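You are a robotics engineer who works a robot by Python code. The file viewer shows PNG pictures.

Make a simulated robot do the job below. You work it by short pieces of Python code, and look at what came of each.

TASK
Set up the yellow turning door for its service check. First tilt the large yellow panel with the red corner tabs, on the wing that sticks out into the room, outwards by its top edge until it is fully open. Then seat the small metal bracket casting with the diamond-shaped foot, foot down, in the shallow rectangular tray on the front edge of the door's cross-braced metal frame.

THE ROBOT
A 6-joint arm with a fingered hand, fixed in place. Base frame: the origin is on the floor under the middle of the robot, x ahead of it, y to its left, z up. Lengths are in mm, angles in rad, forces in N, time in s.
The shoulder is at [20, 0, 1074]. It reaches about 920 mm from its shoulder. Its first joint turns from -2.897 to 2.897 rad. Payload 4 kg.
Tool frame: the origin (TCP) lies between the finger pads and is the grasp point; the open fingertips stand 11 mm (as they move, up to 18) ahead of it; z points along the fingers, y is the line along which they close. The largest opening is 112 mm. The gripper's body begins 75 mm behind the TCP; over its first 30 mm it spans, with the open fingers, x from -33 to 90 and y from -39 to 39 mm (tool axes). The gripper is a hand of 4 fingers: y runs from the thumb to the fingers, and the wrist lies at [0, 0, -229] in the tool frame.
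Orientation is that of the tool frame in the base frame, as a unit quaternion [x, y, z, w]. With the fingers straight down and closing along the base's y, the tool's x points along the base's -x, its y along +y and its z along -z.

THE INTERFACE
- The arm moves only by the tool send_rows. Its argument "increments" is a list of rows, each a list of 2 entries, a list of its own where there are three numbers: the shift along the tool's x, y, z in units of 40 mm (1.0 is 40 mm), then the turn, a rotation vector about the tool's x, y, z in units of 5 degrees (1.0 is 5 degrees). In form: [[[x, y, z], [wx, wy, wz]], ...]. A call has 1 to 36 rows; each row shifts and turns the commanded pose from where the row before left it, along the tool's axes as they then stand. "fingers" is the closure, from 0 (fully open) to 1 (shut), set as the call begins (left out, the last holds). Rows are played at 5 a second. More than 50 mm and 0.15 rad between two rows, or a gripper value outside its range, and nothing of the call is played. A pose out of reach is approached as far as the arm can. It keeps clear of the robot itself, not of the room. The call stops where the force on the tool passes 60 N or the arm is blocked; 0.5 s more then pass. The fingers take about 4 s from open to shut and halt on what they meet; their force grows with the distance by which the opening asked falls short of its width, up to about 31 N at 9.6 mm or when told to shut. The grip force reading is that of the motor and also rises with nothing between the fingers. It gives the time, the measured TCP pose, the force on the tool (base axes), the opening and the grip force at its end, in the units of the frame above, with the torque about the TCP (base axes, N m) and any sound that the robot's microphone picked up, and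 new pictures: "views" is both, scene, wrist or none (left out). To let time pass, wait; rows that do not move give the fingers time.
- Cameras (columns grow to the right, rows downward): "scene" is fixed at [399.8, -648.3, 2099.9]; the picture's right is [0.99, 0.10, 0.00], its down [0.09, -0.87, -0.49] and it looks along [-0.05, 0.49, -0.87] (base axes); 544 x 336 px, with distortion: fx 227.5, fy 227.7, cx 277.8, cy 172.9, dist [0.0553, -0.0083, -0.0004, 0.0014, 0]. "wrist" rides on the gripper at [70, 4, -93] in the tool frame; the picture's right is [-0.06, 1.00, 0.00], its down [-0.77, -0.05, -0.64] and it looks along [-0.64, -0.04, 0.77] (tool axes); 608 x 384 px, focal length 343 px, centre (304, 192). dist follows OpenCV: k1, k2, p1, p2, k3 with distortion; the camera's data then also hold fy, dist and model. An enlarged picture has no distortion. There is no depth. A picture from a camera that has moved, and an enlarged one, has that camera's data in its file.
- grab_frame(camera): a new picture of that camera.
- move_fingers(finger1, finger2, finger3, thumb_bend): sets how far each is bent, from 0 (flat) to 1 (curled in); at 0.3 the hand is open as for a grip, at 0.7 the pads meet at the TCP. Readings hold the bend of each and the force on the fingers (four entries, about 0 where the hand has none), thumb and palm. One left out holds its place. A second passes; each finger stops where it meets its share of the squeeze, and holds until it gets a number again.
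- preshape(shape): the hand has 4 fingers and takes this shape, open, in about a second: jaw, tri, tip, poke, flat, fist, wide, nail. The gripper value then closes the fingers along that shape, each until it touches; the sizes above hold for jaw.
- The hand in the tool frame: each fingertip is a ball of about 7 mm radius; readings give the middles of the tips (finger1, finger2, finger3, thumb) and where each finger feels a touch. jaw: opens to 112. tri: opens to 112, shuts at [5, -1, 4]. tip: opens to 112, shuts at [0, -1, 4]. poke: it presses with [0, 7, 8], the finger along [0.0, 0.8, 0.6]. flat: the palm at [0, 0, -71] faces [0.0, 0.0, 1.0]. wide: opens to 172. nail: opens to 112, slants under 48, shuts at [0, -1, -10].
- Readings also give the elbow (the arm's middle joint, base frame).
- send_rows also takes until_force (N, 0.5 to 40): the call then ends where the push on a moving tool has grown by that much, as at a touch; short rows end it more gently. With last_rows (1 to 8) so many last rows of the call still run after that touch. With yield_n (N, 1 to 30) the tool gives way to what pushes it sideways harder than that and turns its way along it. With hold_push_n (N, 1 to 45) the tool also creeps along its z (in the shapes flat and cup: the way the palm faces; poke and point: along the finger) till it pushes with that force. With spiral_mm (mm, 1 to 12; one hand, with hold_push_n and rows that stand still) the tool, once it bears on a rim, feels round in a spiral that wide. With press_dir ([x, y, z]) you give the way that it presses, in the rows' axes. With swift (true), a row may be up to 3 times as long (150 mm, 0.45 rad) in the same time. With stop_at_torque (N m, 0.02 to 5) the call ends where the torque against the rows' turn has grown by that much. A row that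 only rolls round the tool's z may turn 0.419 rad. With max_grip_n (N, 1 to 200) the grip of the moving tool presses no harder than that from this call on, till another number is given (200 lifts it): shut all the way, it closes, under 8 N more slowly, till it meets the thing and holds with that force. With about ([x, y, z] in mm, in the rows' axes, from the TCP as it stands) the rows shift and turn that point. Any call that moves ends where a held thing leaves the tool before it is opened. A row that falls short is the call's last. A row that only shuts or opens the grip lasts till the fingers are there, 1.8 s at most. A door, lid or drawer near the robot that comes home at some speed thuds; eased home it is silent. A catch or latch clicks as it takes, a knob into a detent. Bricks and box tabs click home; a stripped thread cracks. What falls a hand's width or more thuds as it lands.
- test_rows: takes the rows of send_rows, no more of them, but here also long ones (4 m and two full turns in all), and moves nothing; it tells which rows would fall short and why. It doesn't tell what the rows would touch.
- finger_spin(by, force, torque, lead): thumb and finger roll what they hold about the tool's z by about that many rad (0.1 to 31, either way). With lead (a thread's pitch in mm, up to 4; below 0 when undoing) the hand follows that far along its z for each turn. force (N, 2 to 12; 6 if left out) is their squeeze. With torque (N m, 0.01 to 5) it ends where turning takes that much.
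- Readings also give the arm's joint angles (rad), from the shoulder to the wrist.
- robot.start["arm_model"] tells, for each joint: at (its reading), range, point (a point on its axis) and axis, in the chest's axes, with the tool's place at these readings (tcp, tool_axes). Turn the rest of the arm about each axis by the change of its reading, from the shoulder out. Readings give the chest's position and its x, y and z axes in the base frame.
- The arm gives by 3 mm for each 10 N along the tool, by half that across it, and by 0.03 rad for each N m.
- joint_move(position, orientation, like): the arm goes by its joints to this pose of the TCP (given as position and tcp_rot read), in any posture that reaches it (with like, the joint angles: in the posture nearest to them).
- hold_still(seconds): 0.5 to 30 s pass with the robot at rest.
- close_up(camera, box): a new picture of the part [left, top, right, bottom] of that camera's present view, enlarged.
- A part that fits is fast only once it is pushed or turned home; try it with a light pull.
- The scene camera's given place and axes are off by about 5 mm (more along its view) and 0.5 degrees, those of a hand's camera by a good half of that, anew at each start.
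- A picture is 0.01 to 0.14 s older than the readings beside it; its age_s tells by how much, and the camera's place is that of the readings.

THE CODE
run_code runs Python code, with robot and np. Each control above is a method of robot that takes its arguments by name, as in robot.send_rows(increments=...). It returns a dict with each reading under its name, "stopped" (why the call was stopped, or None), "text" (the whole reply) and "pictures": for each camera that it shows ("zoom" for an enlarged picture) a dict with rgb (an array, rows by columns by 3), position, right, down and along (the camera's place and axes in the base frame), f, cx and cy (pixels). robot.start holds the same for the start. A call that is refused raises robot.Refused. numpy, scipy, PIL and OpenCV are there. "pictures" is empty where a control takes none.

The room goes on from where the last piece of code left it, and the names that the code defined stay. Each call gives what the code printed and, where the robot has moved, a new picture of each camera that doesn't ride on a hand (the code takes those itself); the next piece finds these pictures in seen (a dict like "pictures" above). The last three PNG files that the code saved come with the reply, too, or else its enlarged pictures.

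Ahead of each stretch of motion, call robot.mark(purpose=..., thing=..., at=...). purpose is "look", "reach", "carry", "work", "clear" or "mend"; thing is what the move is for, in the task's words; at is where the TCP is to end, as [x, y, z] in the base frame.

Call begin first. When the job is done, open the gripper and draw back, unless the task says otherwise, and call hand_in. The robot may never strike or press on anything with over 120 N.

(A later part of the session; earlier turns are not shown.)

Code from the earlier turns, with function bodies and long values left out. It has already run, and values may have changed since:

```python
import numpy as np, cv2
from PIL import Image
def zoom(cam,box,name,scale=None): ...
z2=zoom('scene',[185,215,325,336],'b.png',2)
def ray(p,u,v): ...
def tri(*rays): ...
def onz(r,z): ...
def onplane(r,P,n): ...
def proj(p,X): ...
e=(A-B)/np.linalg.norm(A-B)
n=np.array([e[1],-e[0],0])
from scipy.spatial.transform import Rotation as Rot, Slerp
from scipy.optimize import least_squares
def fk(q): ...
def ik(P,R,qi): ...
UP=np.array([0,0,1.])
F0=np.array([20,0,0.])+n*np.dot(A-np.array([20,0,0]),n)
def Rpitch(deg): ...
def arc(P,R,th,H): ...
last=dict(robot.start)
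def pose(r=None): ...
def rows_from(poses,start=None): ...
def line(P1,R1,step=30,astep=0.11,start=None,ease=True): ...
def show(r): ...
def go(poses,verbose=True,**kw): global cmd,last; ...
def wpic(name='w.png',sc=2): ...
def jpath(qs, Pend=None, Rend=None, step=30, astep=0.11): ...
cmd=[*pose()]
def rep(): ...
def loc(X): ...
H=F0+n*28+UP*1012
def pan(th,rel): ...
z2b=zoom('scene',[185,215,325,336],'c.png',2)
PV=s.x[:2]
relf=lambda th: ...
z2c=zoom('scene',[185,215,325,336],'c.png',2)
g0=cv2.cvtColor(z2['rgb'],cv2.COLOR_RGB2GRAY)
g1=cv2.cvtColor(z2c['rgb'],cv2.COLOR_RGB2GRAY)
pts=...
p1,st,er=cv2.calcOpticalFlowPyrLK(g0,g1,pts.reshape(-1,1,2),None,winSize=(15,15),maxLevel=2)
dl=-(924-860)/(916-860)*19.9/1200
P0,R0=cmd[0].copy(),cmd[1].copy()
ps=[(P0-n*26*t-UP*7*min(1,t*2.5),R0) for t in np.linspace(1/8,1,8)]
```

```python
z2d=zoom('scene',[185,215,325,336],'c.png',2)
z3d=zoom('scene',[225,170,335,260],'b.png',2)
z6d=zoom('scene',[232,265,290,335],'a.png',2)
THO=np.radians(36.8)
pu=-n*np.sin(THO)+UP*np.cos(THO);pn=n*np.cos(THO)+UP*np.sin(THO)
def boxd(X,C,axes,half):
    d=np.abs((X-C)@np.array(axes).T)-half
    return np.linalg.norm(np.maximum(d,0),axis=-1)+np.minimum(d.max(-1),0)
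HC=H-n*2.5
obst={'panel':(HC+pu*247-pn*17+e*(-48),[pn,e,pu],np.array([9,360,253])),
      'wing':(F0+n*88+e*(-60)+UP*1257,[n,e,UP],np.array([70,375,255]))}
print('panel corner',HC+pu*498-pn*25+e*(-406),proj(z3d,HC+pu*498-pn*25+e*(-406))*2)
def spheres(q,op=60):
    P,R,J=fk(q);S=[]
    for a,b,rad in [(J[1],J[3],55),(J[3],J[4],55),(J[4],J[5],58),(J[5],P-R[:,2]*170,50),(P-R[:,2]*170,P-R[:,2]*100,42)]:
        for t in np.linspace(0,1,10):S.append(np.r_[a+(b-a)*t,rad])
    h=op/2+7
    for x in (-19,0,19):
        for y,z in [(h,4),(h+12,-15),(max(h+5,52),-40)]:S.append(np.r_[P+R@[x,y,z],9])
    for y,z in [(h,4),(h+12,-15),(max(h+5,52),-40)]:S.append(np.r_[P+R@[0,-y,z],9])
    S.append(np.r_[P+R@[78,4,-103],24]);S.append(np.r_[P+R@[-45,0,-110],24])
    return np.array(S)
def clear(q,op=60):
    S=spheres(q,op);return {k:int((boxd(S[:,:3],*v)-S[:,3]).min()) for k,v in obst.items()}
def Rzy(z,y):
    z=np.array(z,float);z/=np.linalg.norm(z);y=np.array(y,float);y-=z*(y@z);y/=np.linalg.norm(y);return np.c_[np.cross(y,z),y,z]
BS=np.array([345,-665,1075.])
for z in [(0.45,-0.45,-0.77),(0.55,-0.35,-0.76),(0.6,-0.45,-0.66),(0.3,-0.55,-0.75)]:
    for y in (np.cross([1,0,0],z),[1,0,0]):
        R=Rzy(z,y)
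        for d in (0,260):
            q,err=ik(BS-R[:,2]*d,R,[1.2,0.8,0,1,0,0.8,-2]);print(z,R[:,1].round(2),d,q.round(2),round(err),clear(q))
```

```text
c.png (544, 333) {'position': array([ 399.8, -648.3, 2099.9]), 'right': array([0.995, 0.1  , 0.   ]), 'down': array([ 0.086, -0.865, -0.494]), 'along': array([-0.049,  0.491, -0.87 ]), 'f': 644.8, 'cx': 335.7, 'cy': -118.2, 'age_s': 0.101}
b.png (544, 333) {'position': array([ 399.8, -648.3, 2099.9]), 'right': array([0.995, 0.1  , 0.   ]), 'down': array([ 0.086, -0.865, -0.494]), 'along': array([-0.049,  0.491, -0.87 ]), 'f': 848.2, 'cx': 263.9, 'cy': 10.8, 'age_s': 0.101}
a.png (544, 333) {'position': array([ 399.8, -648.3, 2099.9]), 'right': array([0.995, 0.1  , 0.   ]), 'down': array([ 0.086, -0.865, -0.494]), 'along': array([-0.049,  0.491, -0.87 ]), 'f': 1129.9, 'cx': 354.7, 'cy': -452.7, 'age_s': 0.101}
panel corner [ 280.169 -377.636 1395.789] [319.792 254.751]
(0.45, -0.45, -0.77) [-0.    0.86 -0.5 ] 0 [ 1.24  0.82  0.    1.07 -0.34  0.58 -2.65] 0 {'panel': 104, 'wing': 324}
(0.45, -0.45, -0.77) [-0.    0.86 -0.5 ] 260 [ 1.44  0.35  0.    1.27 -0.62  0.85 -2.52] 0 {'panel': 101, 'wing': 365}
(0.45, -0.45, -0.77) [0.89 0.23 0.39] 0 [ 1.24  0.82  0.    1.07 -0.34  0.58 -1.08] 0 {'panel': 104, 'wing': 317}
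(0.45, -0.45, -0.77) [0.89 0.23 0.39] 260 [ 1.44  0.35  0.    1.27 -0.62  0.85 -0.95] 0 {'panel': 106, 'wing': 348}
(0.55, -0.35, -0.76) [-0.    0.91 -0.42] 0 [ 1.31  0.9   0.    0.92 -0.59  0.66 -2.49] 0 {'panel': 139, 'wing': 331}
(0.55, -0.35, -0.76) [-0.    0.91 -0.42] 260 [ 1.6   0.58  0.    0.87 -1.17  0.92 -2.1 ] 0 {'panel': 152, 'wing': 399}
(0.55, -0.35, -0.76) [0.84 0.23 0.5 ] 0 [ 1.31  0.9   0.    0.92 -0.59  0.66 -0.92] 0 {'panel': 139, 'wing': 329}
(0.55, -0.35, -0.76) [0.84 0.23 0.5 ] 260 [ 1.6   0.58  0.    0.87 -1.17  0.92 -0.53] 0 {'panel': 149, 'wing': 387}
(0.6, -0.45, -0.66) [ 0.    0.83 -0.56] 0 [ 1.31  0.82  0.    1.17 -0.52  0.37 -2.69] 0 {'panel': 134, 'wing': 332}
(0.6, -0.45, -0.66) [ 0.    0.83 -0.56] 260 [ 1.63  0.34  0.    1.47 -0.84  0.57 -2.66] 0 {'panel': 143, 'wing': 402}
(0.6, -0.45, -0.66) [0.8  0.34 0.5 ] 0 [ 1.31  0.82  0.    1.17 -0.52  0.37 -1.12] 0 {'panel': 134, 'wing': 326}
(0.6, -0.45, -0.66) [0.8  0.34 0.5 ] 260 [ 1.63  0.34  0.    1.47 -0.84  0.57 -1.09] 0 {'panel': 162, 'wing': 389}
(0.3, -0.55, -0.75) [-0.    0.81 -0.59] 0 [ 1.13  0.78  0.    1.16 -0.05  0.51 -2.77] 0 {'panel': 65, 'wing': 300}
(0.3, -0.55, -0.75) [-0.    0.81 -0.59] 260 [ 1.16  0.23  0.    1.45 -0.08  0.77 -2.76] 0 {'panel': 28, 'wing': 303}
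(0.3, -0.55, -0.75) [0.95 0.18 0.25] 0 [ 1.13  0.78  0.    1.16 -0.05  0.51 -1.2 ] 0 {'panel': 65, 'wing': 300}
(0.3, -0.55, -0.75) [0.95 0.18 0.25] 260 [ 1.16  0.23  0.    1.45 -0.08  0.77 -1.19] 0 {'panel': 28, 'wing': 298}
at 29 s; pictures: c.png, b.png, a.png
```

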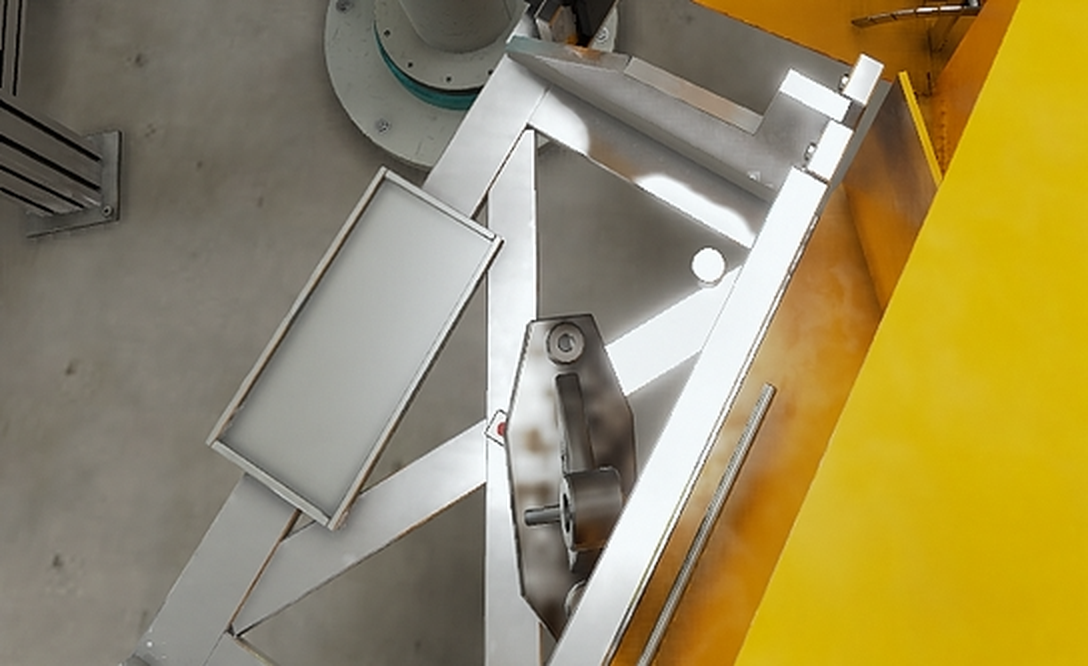

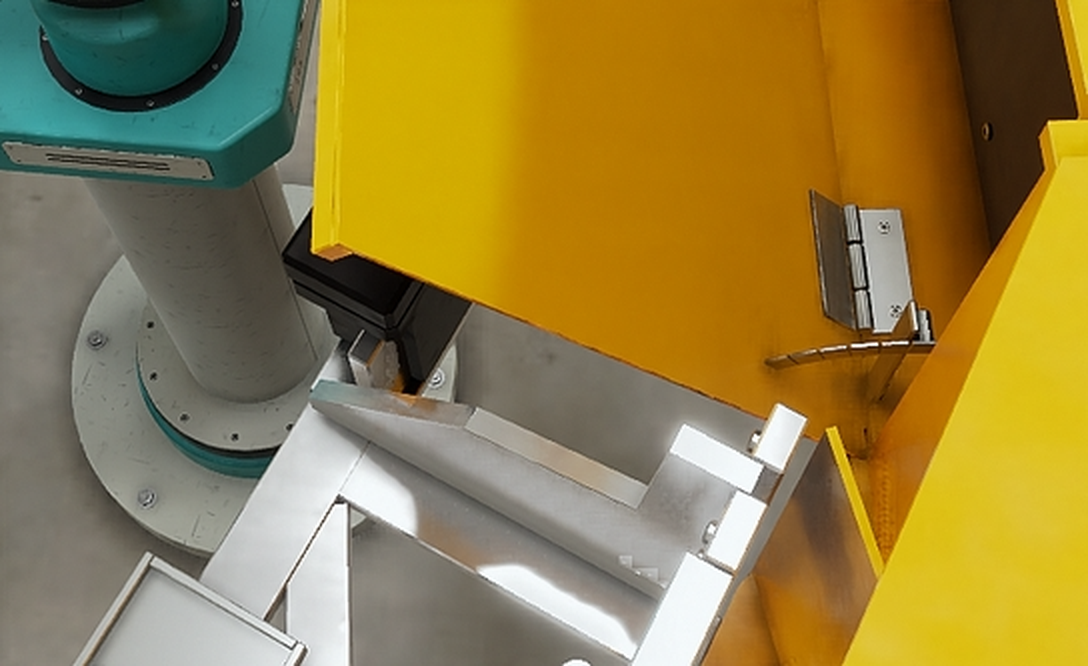

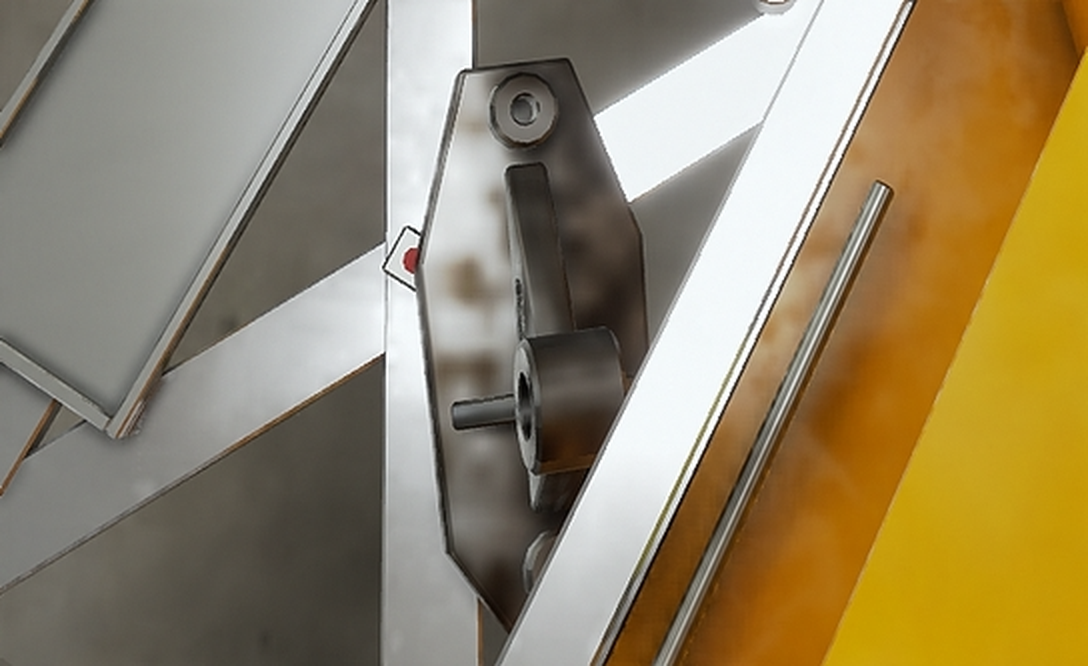

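```python
P0,R0=cmd[0].copy(),cmd[1].copy()
nn=np.cross(R0[:,0],UP);nn/=np.linalg.norm(nn)
qn=np.array(last['joint angles'])
def ikp(P,R,qi):
    q,err=ik(P,R,qi);q[0]=-0.12;q[4]=0;q[6]=0;return q
qa=ikp(P0,R0,qn)
q1=ikp(P0-nn*38+UP*0,R0,qa);q2=ikp(P0-nn*42+UP*55,R0,q1);q3=ikp(P0-nn*5+UP*125,R0,q2)
PL=np.array([160,-505,1290.]);RL=Rzy((0.08,-0.22,-0.97),(0.99,0.15,0))
qL,err=ik(PL,RL,[1.3,0.4,0,1,0,1.3,-1.2]);print(qL,err)
WP=[qa,q1,q2,q3,[-0.1,-0.45,0,1.72,0,0.22,-0.1],[0.6,-0.15,0,1.40,0,0.62,-0.6],[1.25,0.1,0,1.15,0,1.05,-1.1],qL]
ps,Q=jpath(WP,step=32,astep=0.12)
for (p_,r_),q in zip(ps,Q): print(p_.round(),q.round(2),clear(q,66),fk(q)[2][3].round())
print(len(ps))
```

```text
[ 1.356  0.391  0.     0.993 -0.332  1.513 -1.176] 4.563410183618753
[ 222.   23. 1403.] [-0.12 -1.05  0.    2.52  0.   -0.05  0.  ] {'panel': 9, 'wing': 302} [-297.  -38. 1299.]
[ 200.   20. 1405.] [-0.12 -1.12  0.    2.51  0.    0.02  0.  ] {'panel': 25, 'wing': 323} [-312.  -40. 1276.]
[ 193.   19. 1422.] [-0.12 -1.12  0.    2.42  0.    0.15  0.  ] {'panel': 22, 'wing': 332} [-311.  -40. 1276.]
[ 191.   19. 1453.] [-0.12 -1.09  0.    2.33  0.    0.19  0.  ] {'panel': 25, 'wing': 333} [-305.  -39. 1286.]
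[ 196.   20. 1483.] [-0.12 -1.04  0.    2.23  0.    0.22  0.  ] {'panel': 43, 'wing': 327} [-293.  -38. 1304.]
[ 213.   22. 1510.] [-0.12 -0.96  0.    2.14  0.    0.24  0.  ] {'panel': 53, 'wing': 311} [-275.  -36. 1327.]
[ 233.   24. 1533.] [-0.12 -0.88  0.    2.06  0.    0.25 -0.  ] {'panel': 65, 'wing': 290} [-254.  -33. 1350.]
[ 259.   27. 1551.] [-0.12 -0.8   0.    1.99  0.    0.24 -0.01] {'panel': 79, 'wing': 265} [-230.  -30. 1372.]
[ 287.   30. 1563.] [-0.12 -0.71  0.    1.92  0.    0.24 -0.02] {'panel': 90, 'wing': 237} [-205.  -26. 1392.]
[ 317.   33. 1571.] [-0.11 -0.63  0.    1.86  0.    0.23 -0.04] {'panel': 105, 'wing': 208} [-178.  -23. 1409.]
[ 348.   35. 1576.] [-0.11 -0.55  0.    1.8   0.    0.23 -0.06] {'panel': 115, 'wing': 179} [-151.  -19. 1424.]
[ 379.   36. 1581.] [-0.1  -0.47  0.    1.74  0.    0.22 -0.09] {'panel': 113, 'wing': 150} [-123.  -15. 1437.]
[ 408.   28. 1587.] [-0.08 -0.4   0.    1.67  0.    0.23 -0.14] {'panel': 117, 'wing': 125} [ -96.   -9. 1446.]
[ 427.    4. 1585.] [-0.01 -0.35  0.    1.62  0.    0.26 -0.19] {'panel': 117, 'wing': 110} [ -79.   -1. 1452.]
[ 439.  -24. 1581.] [ 0.06 -0.32  0.    1.59  0.    0.3  -0.24] {'panel': 118, 'wing': 104} [ -66.    5. 1455.]
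[ 445.  -54. 1575.] [ 0.12 -0.29  0.    1.56  0.    0.34 -0.29] {'panel': 118, 'wing': 102} [ -56.    9. 1457.]
[ 448.  -85. 1569.] [ 0.19 -0.27  0.    1.53  0.    0.38 -0.33] {'panel': 119, 'wing': 104} [ -47.   13. 1458.]
[ 448. -115. 1563.] [ 0.26 -0.25  0.    1.51  0.    0.42 -0.38] {'panel': 120, 'wing': 110} [ -39.   16. 1460.]
[ 444. -145. 1556.] [ 0.33 -0.23  0.    1.49  0.    0.46 -0.42] {'panel': 121, 'wing': 112} [ -31.   17. 1461.]
[ 439. -175. 1549.] [ 0.39 -0.22  0.    1.47  0.    0.5  -0.46] {'panel': 122, 'wing': 113} [ -23.   18. 1461.]
[ 431. -205. 1542.] [ 0.46 -0.2   0.    1.45  0.    0.54 -0.5 ] {'panel': 122, 'wing': 116} [ -15.   17. 1462.]
[ 422. -234. 1535.] [ 0.53 -0.18  0.    1.43  0.    0.57 -0.55] {'panel': 121, 'wing': 122} [  -7.   16. 1463.]
[ 411. -262. 1528.] [ 0.59 -0.15  0.    1.4   0.    0.61 -0.59] {'panel': 108, 'wing': 129} [   1.   13. 1464.]
[ 400. -290. 1521.] [ 0.65 -0.13  0.    1.38  0.    0.65 -0.64] {'panel': 95, 'wing': 140} [   9.    8. 1464.]
[ 385. -317. 1515.] [ 0.71 -0.11  0.    1.36  0.    0.68 -0.69] {'panel': 83, 'wing': 155} [  16.    3. 1464.]
[ 368. -342. 1509.] [ 0.78 -0.09  0.    1.34  0.    0.72 -0.73] {'panel': 69, 'wing': 172} [  21.   -1. 1464.]
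[ 349. -366. 1503.] [ 0.84 -0.07  0.    1.32  0.    0.75 -0.78] {'panel': 59, 'wing': 192} [  26.   -7. 1464.]
[ 328. -389. 1498.] [ 0.9  -0.05  0.    1.3   0.    0.78 -0.83] {'panel': 58, 'wing': 214} [  30.  -13. 1464.]
[ 306. -410. 1492.] [ 0.96 -0.04  0.    1.28  0.    0.81 -0.88] {'panel': 56, 'wing': 236} [  33.  -19. 1464.]
[ 282. -429. 1485.] [ 1.02 -0.02  0.    1.26  0.    0.84 -0.92] {'panel': 54, 'wing': 259} [  36.  -26. 1463.]
[ 258. -447. 1477.] [ 1.08  0.    0.    1.23  0.    0.88 -0.97] {'panel': 57, 'wing': 284} [  38.  -34. 1462.]
[ 233. -464. 1468.] [ 1.14  0.03  0.    1.21  0.    0.92 -1.02] {'panel': 65, 'wing': 310} [  40.  -43. 1461.]
[ 209. -479. 1456.] [ 1.19  0.05  0.    1.19  0.    0.97 -1.06] {'panel': 74, 'wing': 336} [  41.  -54. 1460.]
[ 187. -493. 1438.] [ 1.24  0.09  0.    1.16  0.    1.04 -1.1 ] {'panel': 83, 'wing': 359} [  43.  -69. 1457.]
[ 174. -503. 1413.] [ 1.28  0.14  0.    1.12 -0.02  1.12 -1.12] {'panel': 89, 'wing': 375} [  47.  -89. 1453.]
[ 167. -509. 1385.] [ 1.31  0.2   0.    1.09 -0.07  1.21 -1.14] {'panel': 93, 'wing': 382} [  49. -109. 1448.]
[ 164. -511. 1359.] [ 1.33  0.25  0.    1.06 -0.13  1.29 -1.16] {'panel': 97, 'wing': 386} [  51. -128. 1441.]
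[ 163. -510. 1335.] [ 1.34  0.3   0.    1.04 -0.2   1.36 -1.17] {'panel': 102, 'wing': 388} [  53. -145. 1435.]
[ 161. -508. 1312.] [ 1.35  0.34  0.    1.02 -0.26  1.44 -1.17] {'panel': 107, 'wing': 388} [  56. -162. 1427.]
[ 161. -506. 1296.] [ 1.36  0.37  0.    1.   -0.31  1.49 -1.18] {'panel': 111, 'wing': 389} [  58. -173. 1422.]
[ 160. -504. 1289.] [ 1.36  0.39  0.    0.99 -0.33  1.51 -1.18] {'panel': 113, 'wing': 389} [  59. -178. 1419.]
41
at 29 s; pictures: none, as the robot has not moved
```

```python
Pw=P0-nn*40
robot.mark(purpose='clear',thing='large yellow panel with the red corner tabs',at=Pw.tolist())
r=go([(P0,R0)]*4+[(P0-nn*d,R0) for d in (3,10,20,31,40)],fingers=0.35)
zs=zoom('scene',[296,100,330,130],'a.png',2)
w3=wpic()
qL=np.array([1.30,0.38,0,1.08,0,1.27,-1.15]);PL,RL,_=fk(qL);print(PL,RL)
qs=ikp(*cmd,np.array(last['joint angles']))
WP=[qs,q2,q3,[-0.1,-0.45,0,1.72,0,0.22,-0.1],[0.6,-0.17,0,1.40,0,0.60,-0.6],[1.22,0.07,0,1.18,0,1.0,-1.1],qL]
ps,Q=jpath(WP,step=37,astep=0.12)
print(len(ps),[clear(q,74)['panel'] for q in Q])
print(robot.test_rows(increments=rows_from(ps))['text'])
```

```text
clock: 33.8
position: [192.8, 20.1, 1402.0]
tcp_rot: [0.434, 0.489, 0.565, 0.503]
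wrist_force: [-0.9, -0.2, -0.2]
moment: [0.0, 0.01, -0.01]
width: 72.2
grip_force: 0.0
shape: jaw
bend: [0.44, 0.44, 0.44, 0.45]
finger forces: [0.1, 0.0, 0.0, 0.0, 0.0, 0.0]
fingertips: [[19.4, 43.2, 4.8], [0.2, 43.2, 4.7], [-18.9, 43.4, 5.0], [0.3, -44.0, 2.6]]
joint angles: [-0.113, -1.148, 0.0, 2.503, -0.003, 0.07, 0.0]
elbow: [-318.0, -37.6, 1265.0]
joints allow a turn about the tool's z of: [2.967, -2.967]
chest position: [0.7, 0.8, 1074.6]
chest axes: [[1.0, 0.0, 0.0], [0.0, 1.0, 0.0], [0.0, 0.0, 1.0]]
a.png (544, 333) {'position': array([ 399.8, -648.3, 2099.9]), 'right': array([0.995, 0.1  , 0.   ]), 'down': array([ 0.086, -0.865, -0.494]), 'along': array([-0.049,  0.491, -0.87 ]), 'f': 2549.3, 'cx': -119.9, 'cy': 810.6, 'age_s': 0.075}
[ 171.401 -545.143 1281.624] [[ 0.17   0.98   0.107]
 [ 0.915 -0.116 -0.386]
 [-0.365  0.163 -0.916]]
33 [29, 21, 35, 49, 63, 81, 96, 114, 112, 118, 120, 121, 123, 125, 127, 128, 128, 117, 103, 86, 73, 69, 66, 63, 66, 73, 78, 78, 77, 79, 87, 95, 100]
every row is in reach
fingertips at the last pose, as now bent (base frame): [[216.0, -533.0, 1276.0], [213.0, -551.0, 1283.0], [210.0, -568.0, 1290.0], [127.0, -540.0, 1271.0]]
at 34 s; pictures: scene, a.png, w.png
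```

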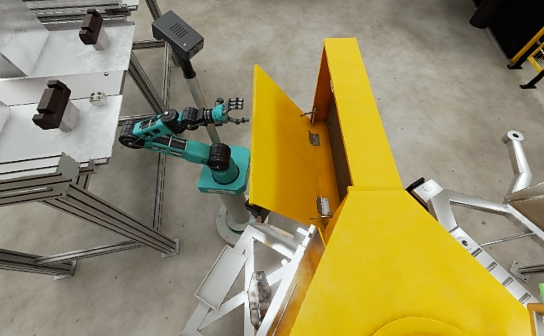

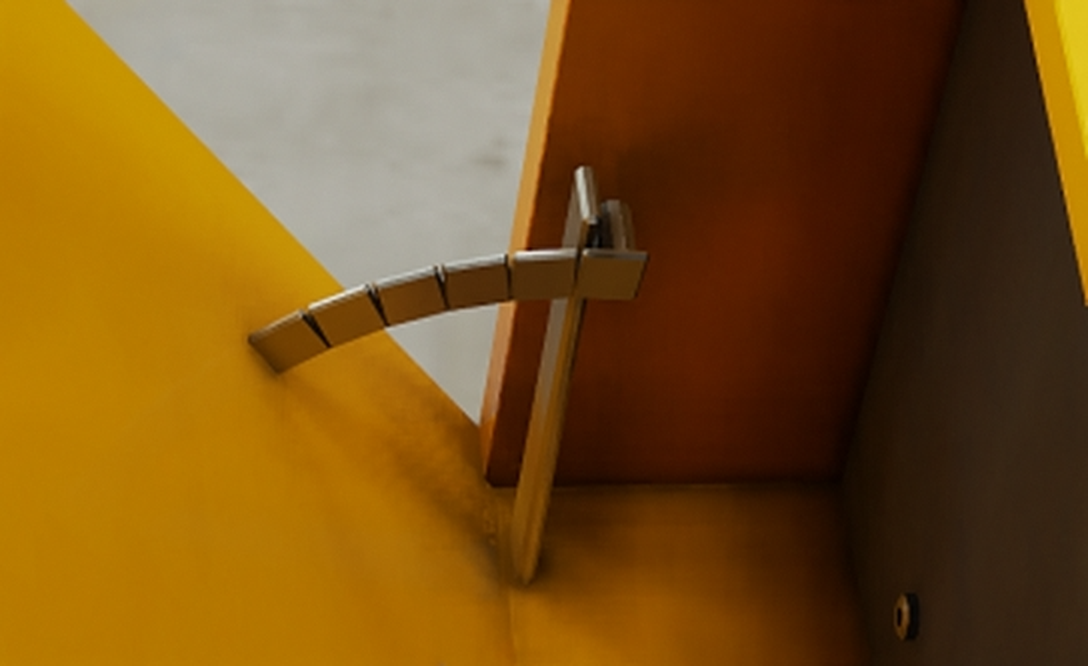

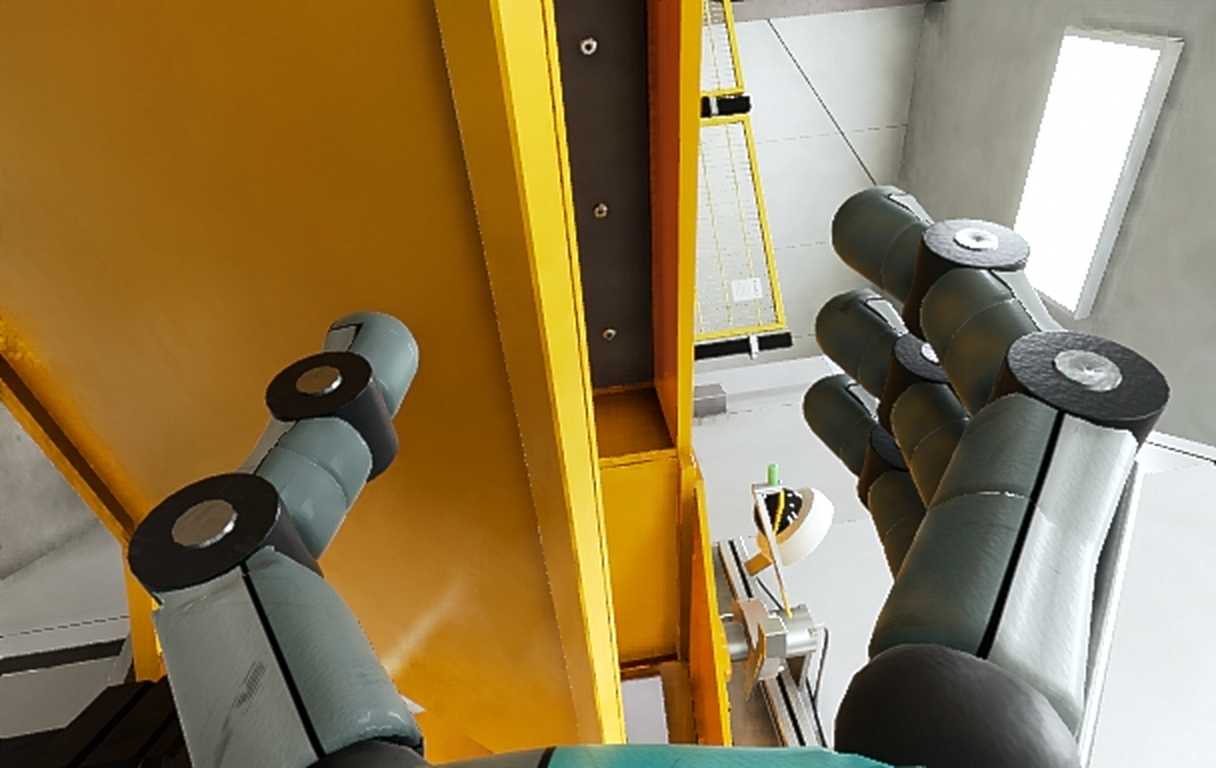

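```python
robot.mark(purpose='reach',thing='small metal bracket casting with the diamond-shaped foot',at=[343,-668,1075])
r=go(ps)
w4=wpic()
z2e=zoom('scene',[185,215,325,336],'c.png',2)
```

```text
clock: 41.4
position: [169.3, -541.6, 1280.5]
tcp_rot: [0.743, 0.637, -0.086, 0.187]
wrist_force: [0.4, 0.0, 0.1]
moment: [0.0, 0.04, -0.02]
width: 72.3
grip_force: 0.1
shape: jaw
bend: [0.44, 0.44, 0.44, 0.45]
finger forces: [0.0, 0.1, 0.0, 0.1, 0.0, 0.0]
fingertips: [[19.4, 43.2, 4.8], [0.2, 43.2, 4.7], [-18.9, 43.4, 5.0], [0.3, -44.0, 2.6]]
joint angles: [1.302, 0.365, 0.0, 1.112, -0.003, 1.251, -1.145]
elbow: [67.9, -167.0, 1423.2]
joints allow a turn about the tool's z of: [4.189, -1.745]
chest position: [0.7, 0.7, 1074.6]
chest axes: [[1.0, 0.0, 0.0], [0.0, 1.0, 0.0001], [0.0, -0.0001, 1.0]]
c.png (544, 333) {'position': array([ 399.8, -648.3, 2099.9]), 'right': array([0.995, 0.1  , 0.   ]), 'down': array([ 0.086, -0.865, -0.494]), 'along': array([-0.049,  0.491, -0.87 ]), 'f': 644.8, 'cx': 335.7, 'cy': -118.2, 'age_s': 0.09}
at 41 s; pictures: scene, w.png, c.png
```

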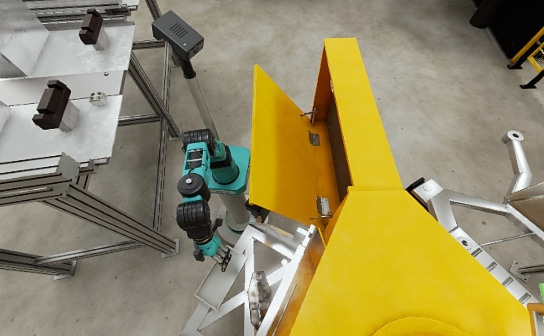

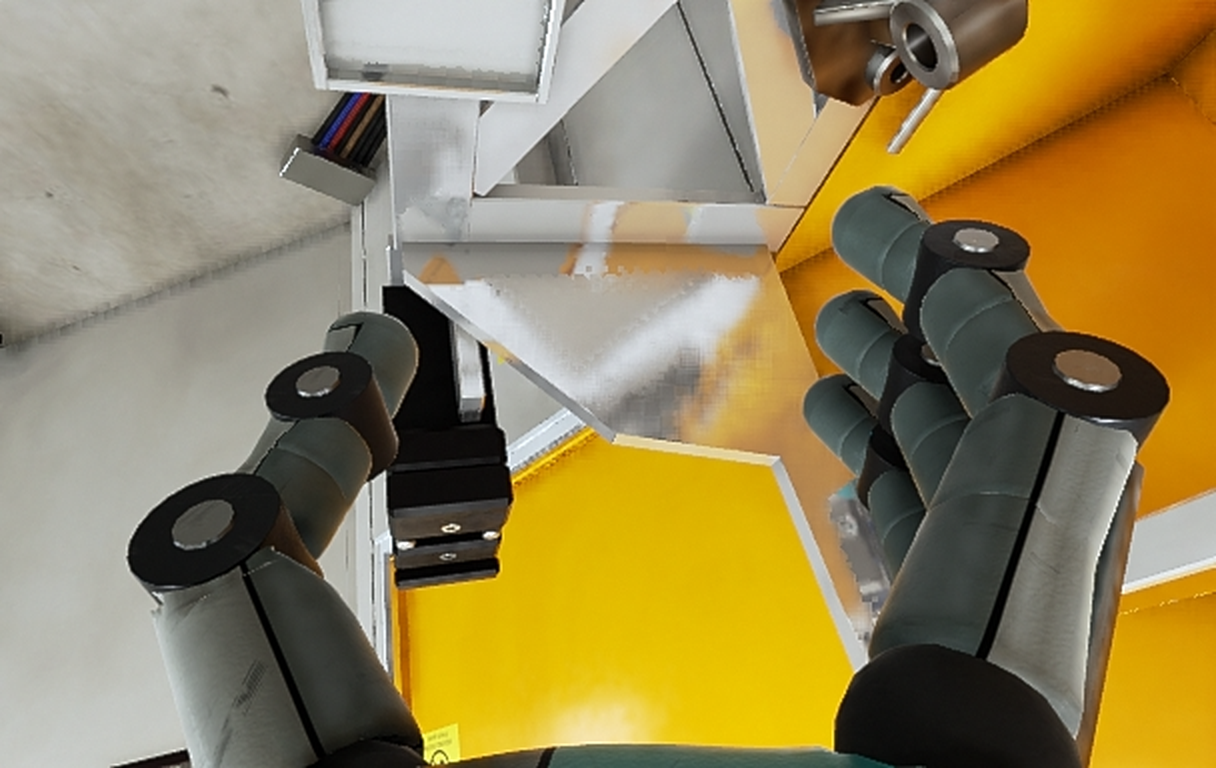

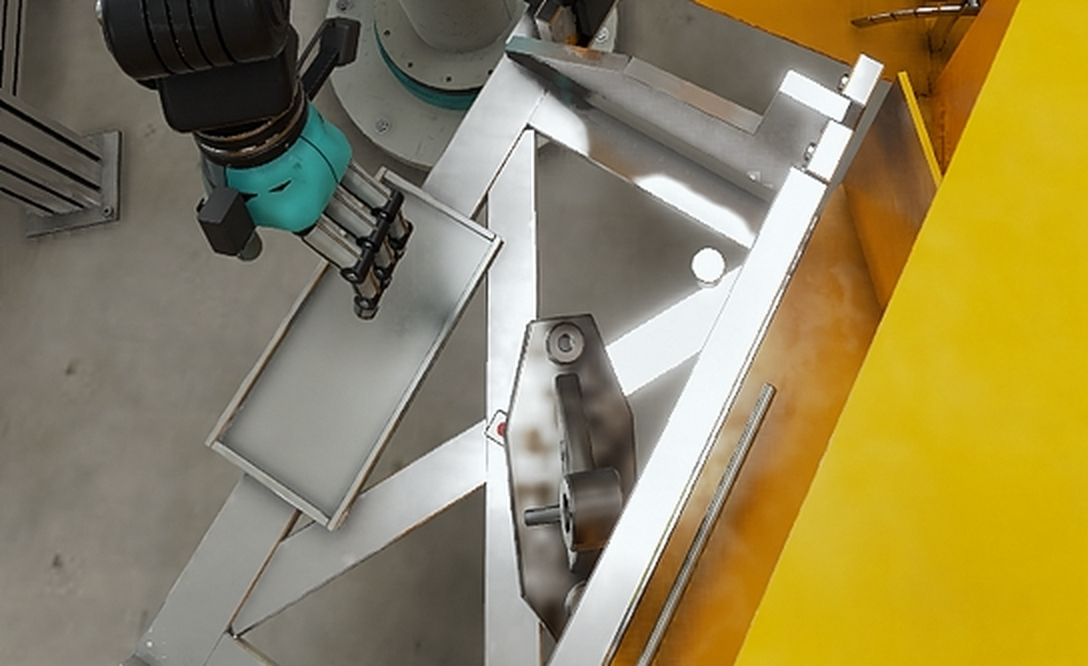

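```python
wa=zoom('wrist',[380,0,530,95],'a.png',2)
wb=zoom('wrist',[135,0,305,107],'b.png',2)
zt=zoom('scene',[190,243,252,314],'c.png',2)
```

```text
a.png (608, 384) {'position': array([ 177.2, -442.9, 1339.1]), 'right': array([ 0.966, -0.177,  0.19 ]), 'down': array([-0.251, -0.444,  0.86 ]), 'along': array([-0.068, -0.878, -0.473]), 'f': 1387.2, 'cx': -306.4, 'cy': 776.1, 'age_s': 0.076}
b.png (608, 384) {'position': array([ 177.2, -442.9, 1339.1]), 'right': array([ 0.966, -0.177,  0.19 ]), 'down': array([-0.251, -0.444,  0.86 ]), 'along': array([-0.068, -0.878, -0.473]), 'f': 1227.4, 'cx': 604.4, 'cy': 686.7, 'age_s': 0.076}
c.png (544, 333) {'position': array([ 399.8, -648.3, 2099.9]), 'right': array([0.995, 0.1  , 0.   ]), 'down': array([ 0.086, -0.865, -0.494]), 'along': array([-0.049,  0.491, -0.87 ]), 'f': 1095.5, 'cx': 542.4, 'cy': -333.7, 'age_s': 0.09}
at 41 s; pictures: a.png, b.png, c.png
```

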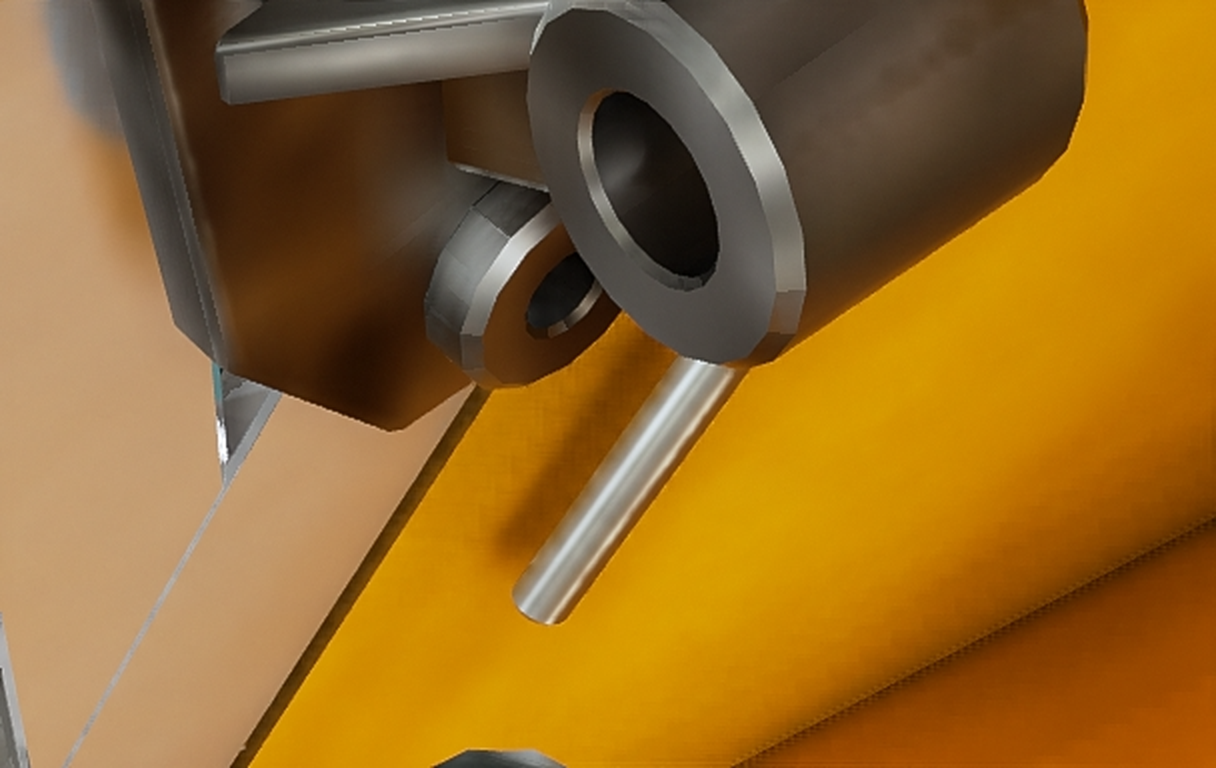

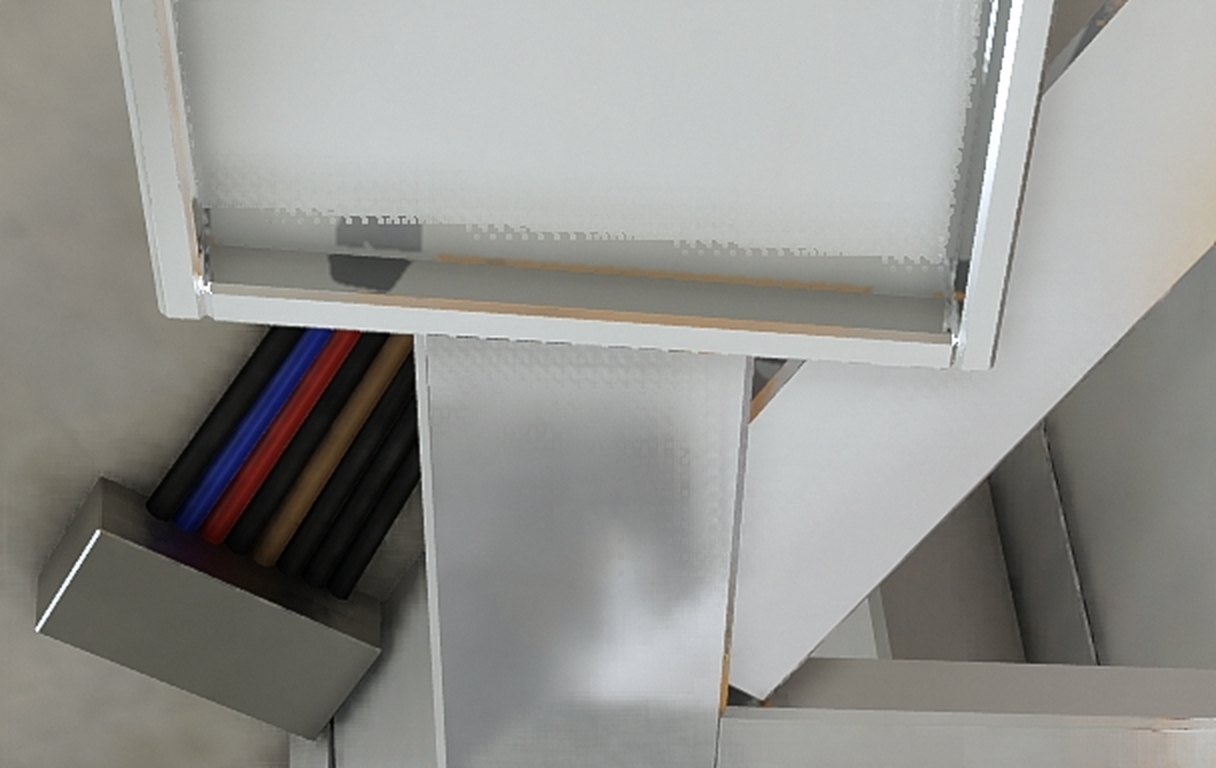

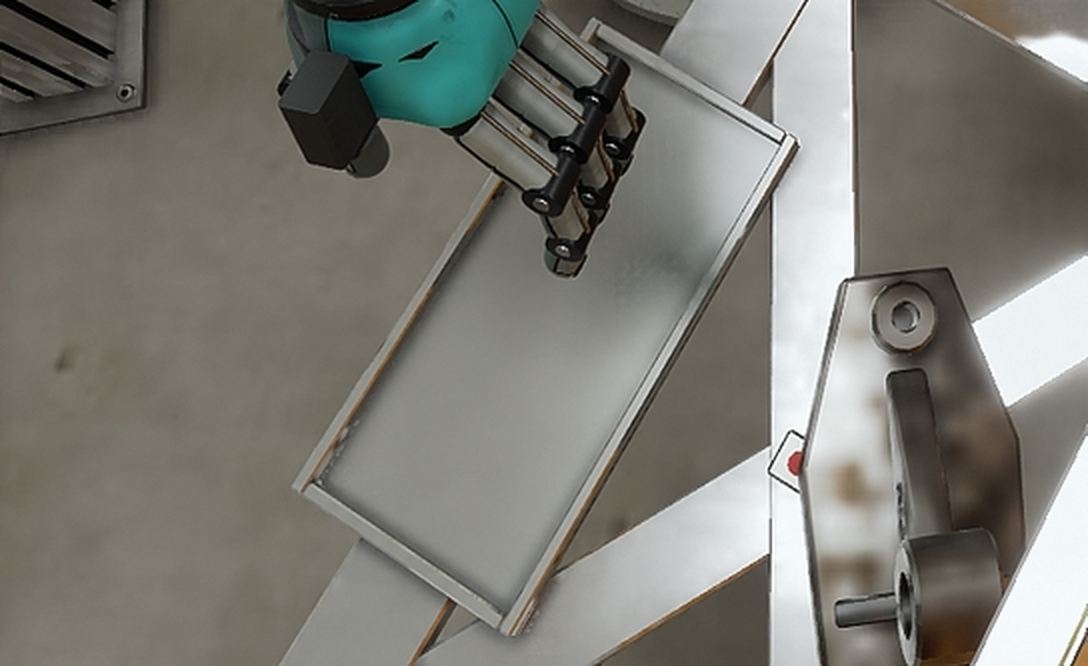

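```python
def R2(p,u,v): return ray(p,u/2,v/2)
z6e=zoom('scene',[240,280,282,325],'a.png',2)
print('tray FL',tri(R2(wb,161,317),R2(zt,292,488)))
print('tray FR',tri(R2(wb,993,369),R2(zt,511,636)))
print('frame',tri(R2(wb,722,706),R2(z2e,231,634)))
print('bore',tri(R2(wa,647,190),R2(z6d,524,403)))
print('pin',tri(R2(wa,222,62),R2(z6d,453,415)))
print('foot corner',tri(R2(wa,222,368),R2(z6d,447,551)))
for z in (1200,1250,1300,1350,1400):
    print(z,[(onz(R2(z2e,*uv),z).round(),(proj(w4,onz(R2(z2e,*uv),z))*2).round()) for uv in [(549,665),(400,970)]])
wc=zoom('wrist',[400,190,608,384],'b.png',2)
```

```text
a.png (544, 333) {'position': array([ 399.8, -648.3, 2099.9]), 'right': array([0.995, 0.1  , 0.   ]), 'down': array([ 0.086, -0.865, -0.494]), 'along': array([-0.049,  0.491, -0.87 ]), 'f': 1761.9, 'cx': 401.0, 'cy': -819.2, 'age_s': 0.09}
tray FL (array([  53.5, -648.9, 1027.9]), [1.4, 1.4])
tray FR (array([ 160.3, -694. , 1028.1]), [1.6, 1.6])
frame (array([  96. , -763.2, 1008. ]), [3.6, 3.6])
bore (array([ 327.9, -664.9, 1095. ]), [2.2, 2.2])
pin (array([ 297.2, -672.2, 1047.5]), [1.6, 1.6])
foot corner (array([ 301.6, -718.1, 1047.5]), [1.9, 1.9])
1200 [(array([ 338., -739., 1200.]), array([1003.,  322.])), (array([ 280., -877., 1200.]), array([841., 458.]))]
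1250 [(array([ 342., -734., 1250.]), array([1071.,  411.])), (array([ 286., -865., 1250.]), array([884., 525.]))]
1300 [(array([ 345., -729., 1300.]), array([1153.,  520.])), (array([ 293., -852., 1300.]), array([936., 605.]))]
1350 [(array([ 349., -724., 1350.]), array([1255.,  656.])), (array([ 300., -839., 1350.]), array([999., 701.]))]
1400 [(array([ 352., -719., 1400.]), array([1387.,  830.])), (array([ 306., -826., 1400.]), array([1076.,  820.]))]
b.png (608, 384) {'position': array([ 177.2, -442.9, 1339.1]), 'right': array([ 0.966, -0.177,  0.19 ]), 'down': array([-0.251, -0.444,  0.86 ]), 'along': array([-0.068, -0.878, -0.473]), 'f': 679.3, 'cx': 6.3, 'cy': 4.0, 'age_s': 0.076}
at 41 s; pictures: a.png, b.png
```

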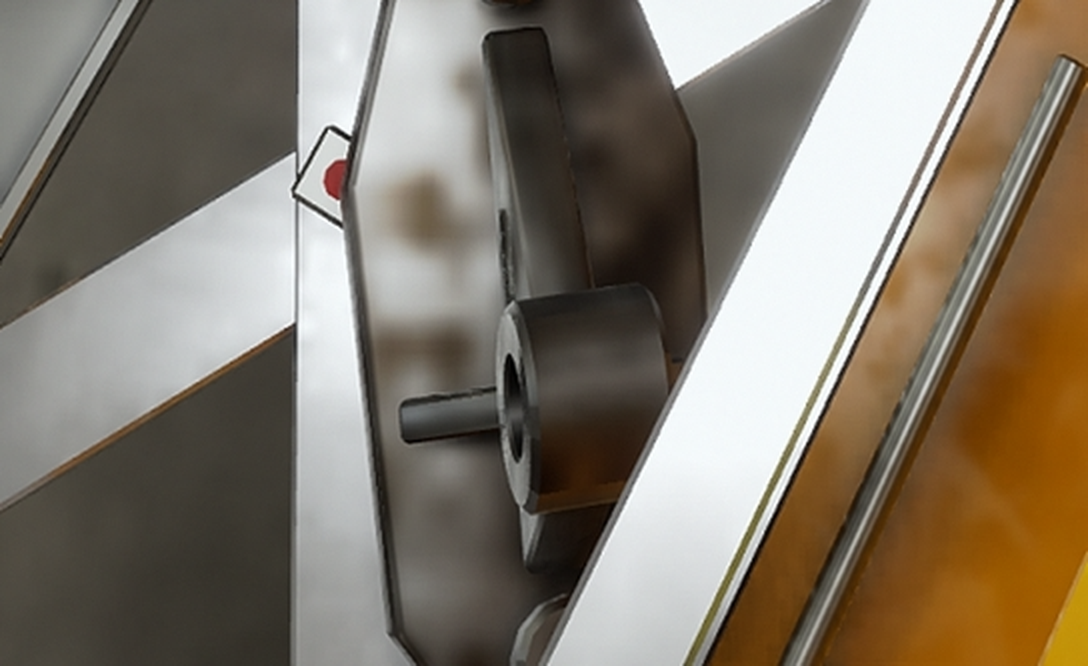

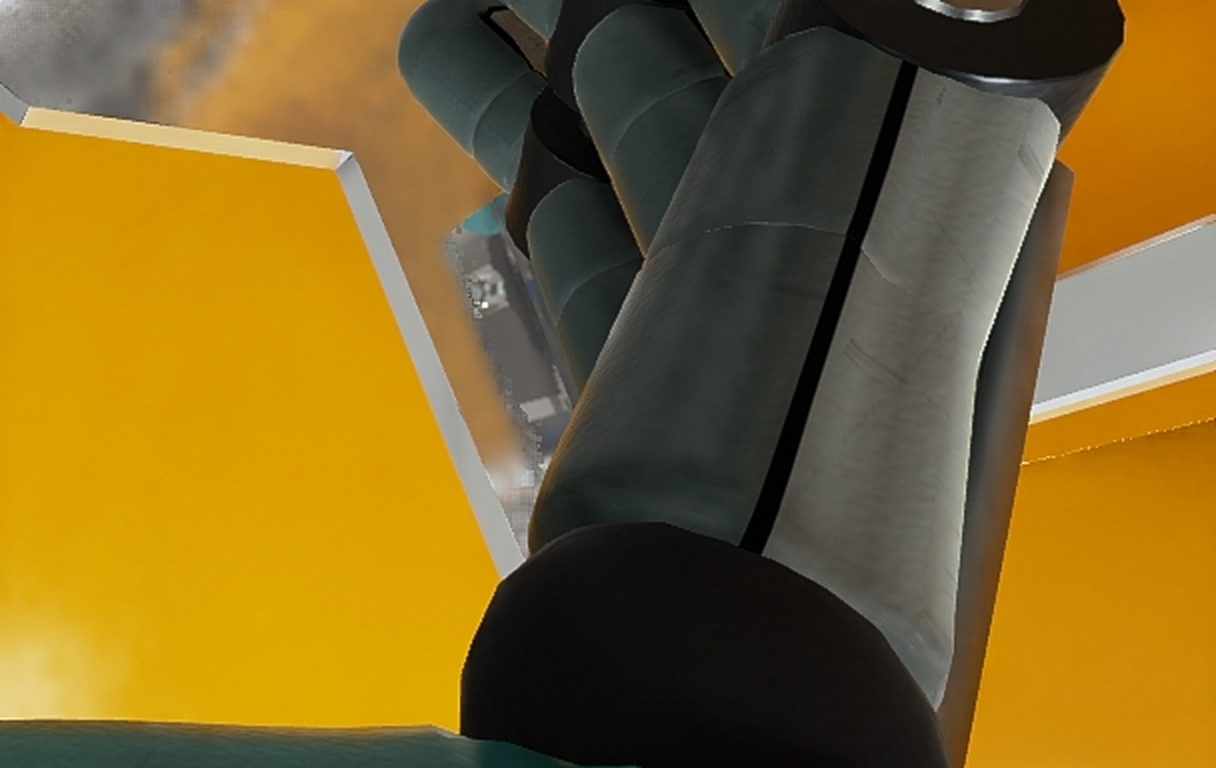

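```python
print('small boss',tri(R2(wa,567,292),R2(z6d,557,563)))
print('web corner',tri(R2(wa,450,163),R2(z6e,527,570)))
print('rod',tri(R2(wa,540,615),R2(z2e,600,740)))
print('frame tri',tri(R2(wb,765,700),R2(z2e,240,630)))
for z in (1020,1030,1040,1047):
    print(z,'wrist',[onz(R2(wa,*uv),z)[:2].round() for uv in [(150,0),(222,368),(395,432),(480,385)]])
    print(z,'scene',[onz(R2(z6d,*uv),z)[:2].round() for uv in [(418,275),(447,551),(510,625),(458,72),(570,58),(641,235),(648,350)]])
def over(p,pts,name,sc=2):
    im=cv2.resize(p['rgb'],None,fx=sc,fy=sc,interpolation=cv2.INTER_CUBIC)
    for X in pts:
        u=proj(p,X)*sc;cv2.circle(im,(int(u[0]),int(u[1])),2,(255,0,255),-1)
    Image.fromarray(im).save(name)
def bright(p,name,g=0.55,sc=2):
    Image.fromarray((255*(p['rgb']/255.)**g).astype(np.uint8)).resize((p['rgb'].shape[1]*sc,p['rgb'].shape[0]*sc),Image.LANCZOS).save(name)
z6f=zoom('scene',[243,298,275,334],'a.png',2);bright(z6f,'a.png')
z6g=zoom('scene',[243,266,275,302],'b.png',2);bright(z6g,'b.png')
bright(wa,'c.png')
```

```text
small boss (array([ 345.7, -717.3, 1052.3]), [1.6, 1.6])
web corner (array([ 332.8, -702.1, 1040. ]), [2.1, 2.1])
rod (array([ 364.1, -794.5, 1037.3]), [3.1, 3.1])
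frame tri (array([ 104. , -759.8, 1013.2]), [2.8, 2.8])
1020 wrist [array([ 297., -683.]), array([ 312., -745.]), array([ 340., -767.]), array([ 353., -763.])]
1020 scene [array([ 273., -623.]), array([ 301., -719.]), array([ 330., -741.]), array([ 278., -542.]), array([ 326., -532.]), array([ 365., -598.]), array([ 373., -641.])]
1030 wrist [array([ 293., -675.]), array([ 307., -736.]), array([ 335., -757.]), array([ 347., -753.])]
1030 scene [array([ 274., -623.]), array([ 302., -718.]), array([ 330., -740.]), array([ 279., -543.]), array([ 327., -533.]), array([ 366., -599.]), array([ 374., -641.])]
1040 wrist [array([ 289., -668.]), array([ 303., -726.]), array([ 330., -747.]), array([ 342., -742.])]
1040 scene [array([ 276., -623.]), array([ 303., -718.]), array([ 331., -739.]), array([ 280., -544.]), array([ 328., -534.]), array([ 366., -599.]), array([ 374., -641.])]
1047 wrist [array([ 287., -663.]), array([ 300., -720.]), array([ 327., -740.]), array([ 338., -735.])]
1047 scene [array([ 276., -623.]), array([ 303., -717.]), array([ 331., -739.]), array([ 281., -545.]), array([ 328., -535.]), array([ 366., -599.]), array([ 374., -641.])]
a.png (544, 333) {'position': array([ 399.8, -648.3, 2099.9]), 'right': array([0.995, 0.1  , 0.   ]), 'down': array([ 0.086, -0.865, -0.494]), 'along': array([-0.049,  0.491, -0.87 ]), 'f': 2217.0, 'cx': 453.3, 'cy': -1199.6, 'age_s': 0.09}
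b.png (544, 333) {'position': array([ 399.8, -648.3, 2099.9]), 'right': array([0.995, 0.1  , 0.   ]), 'down': array([ 0.086, -0.865, -0.494]), 'along': array([-0.049,  0.491, -0.87 ]), 'f': 2175.8, 'cx': 450.7, 'cy': -881.6, 'age_s': 0.09}
at 41 s; pictures: a.png, b.png, c.png
```

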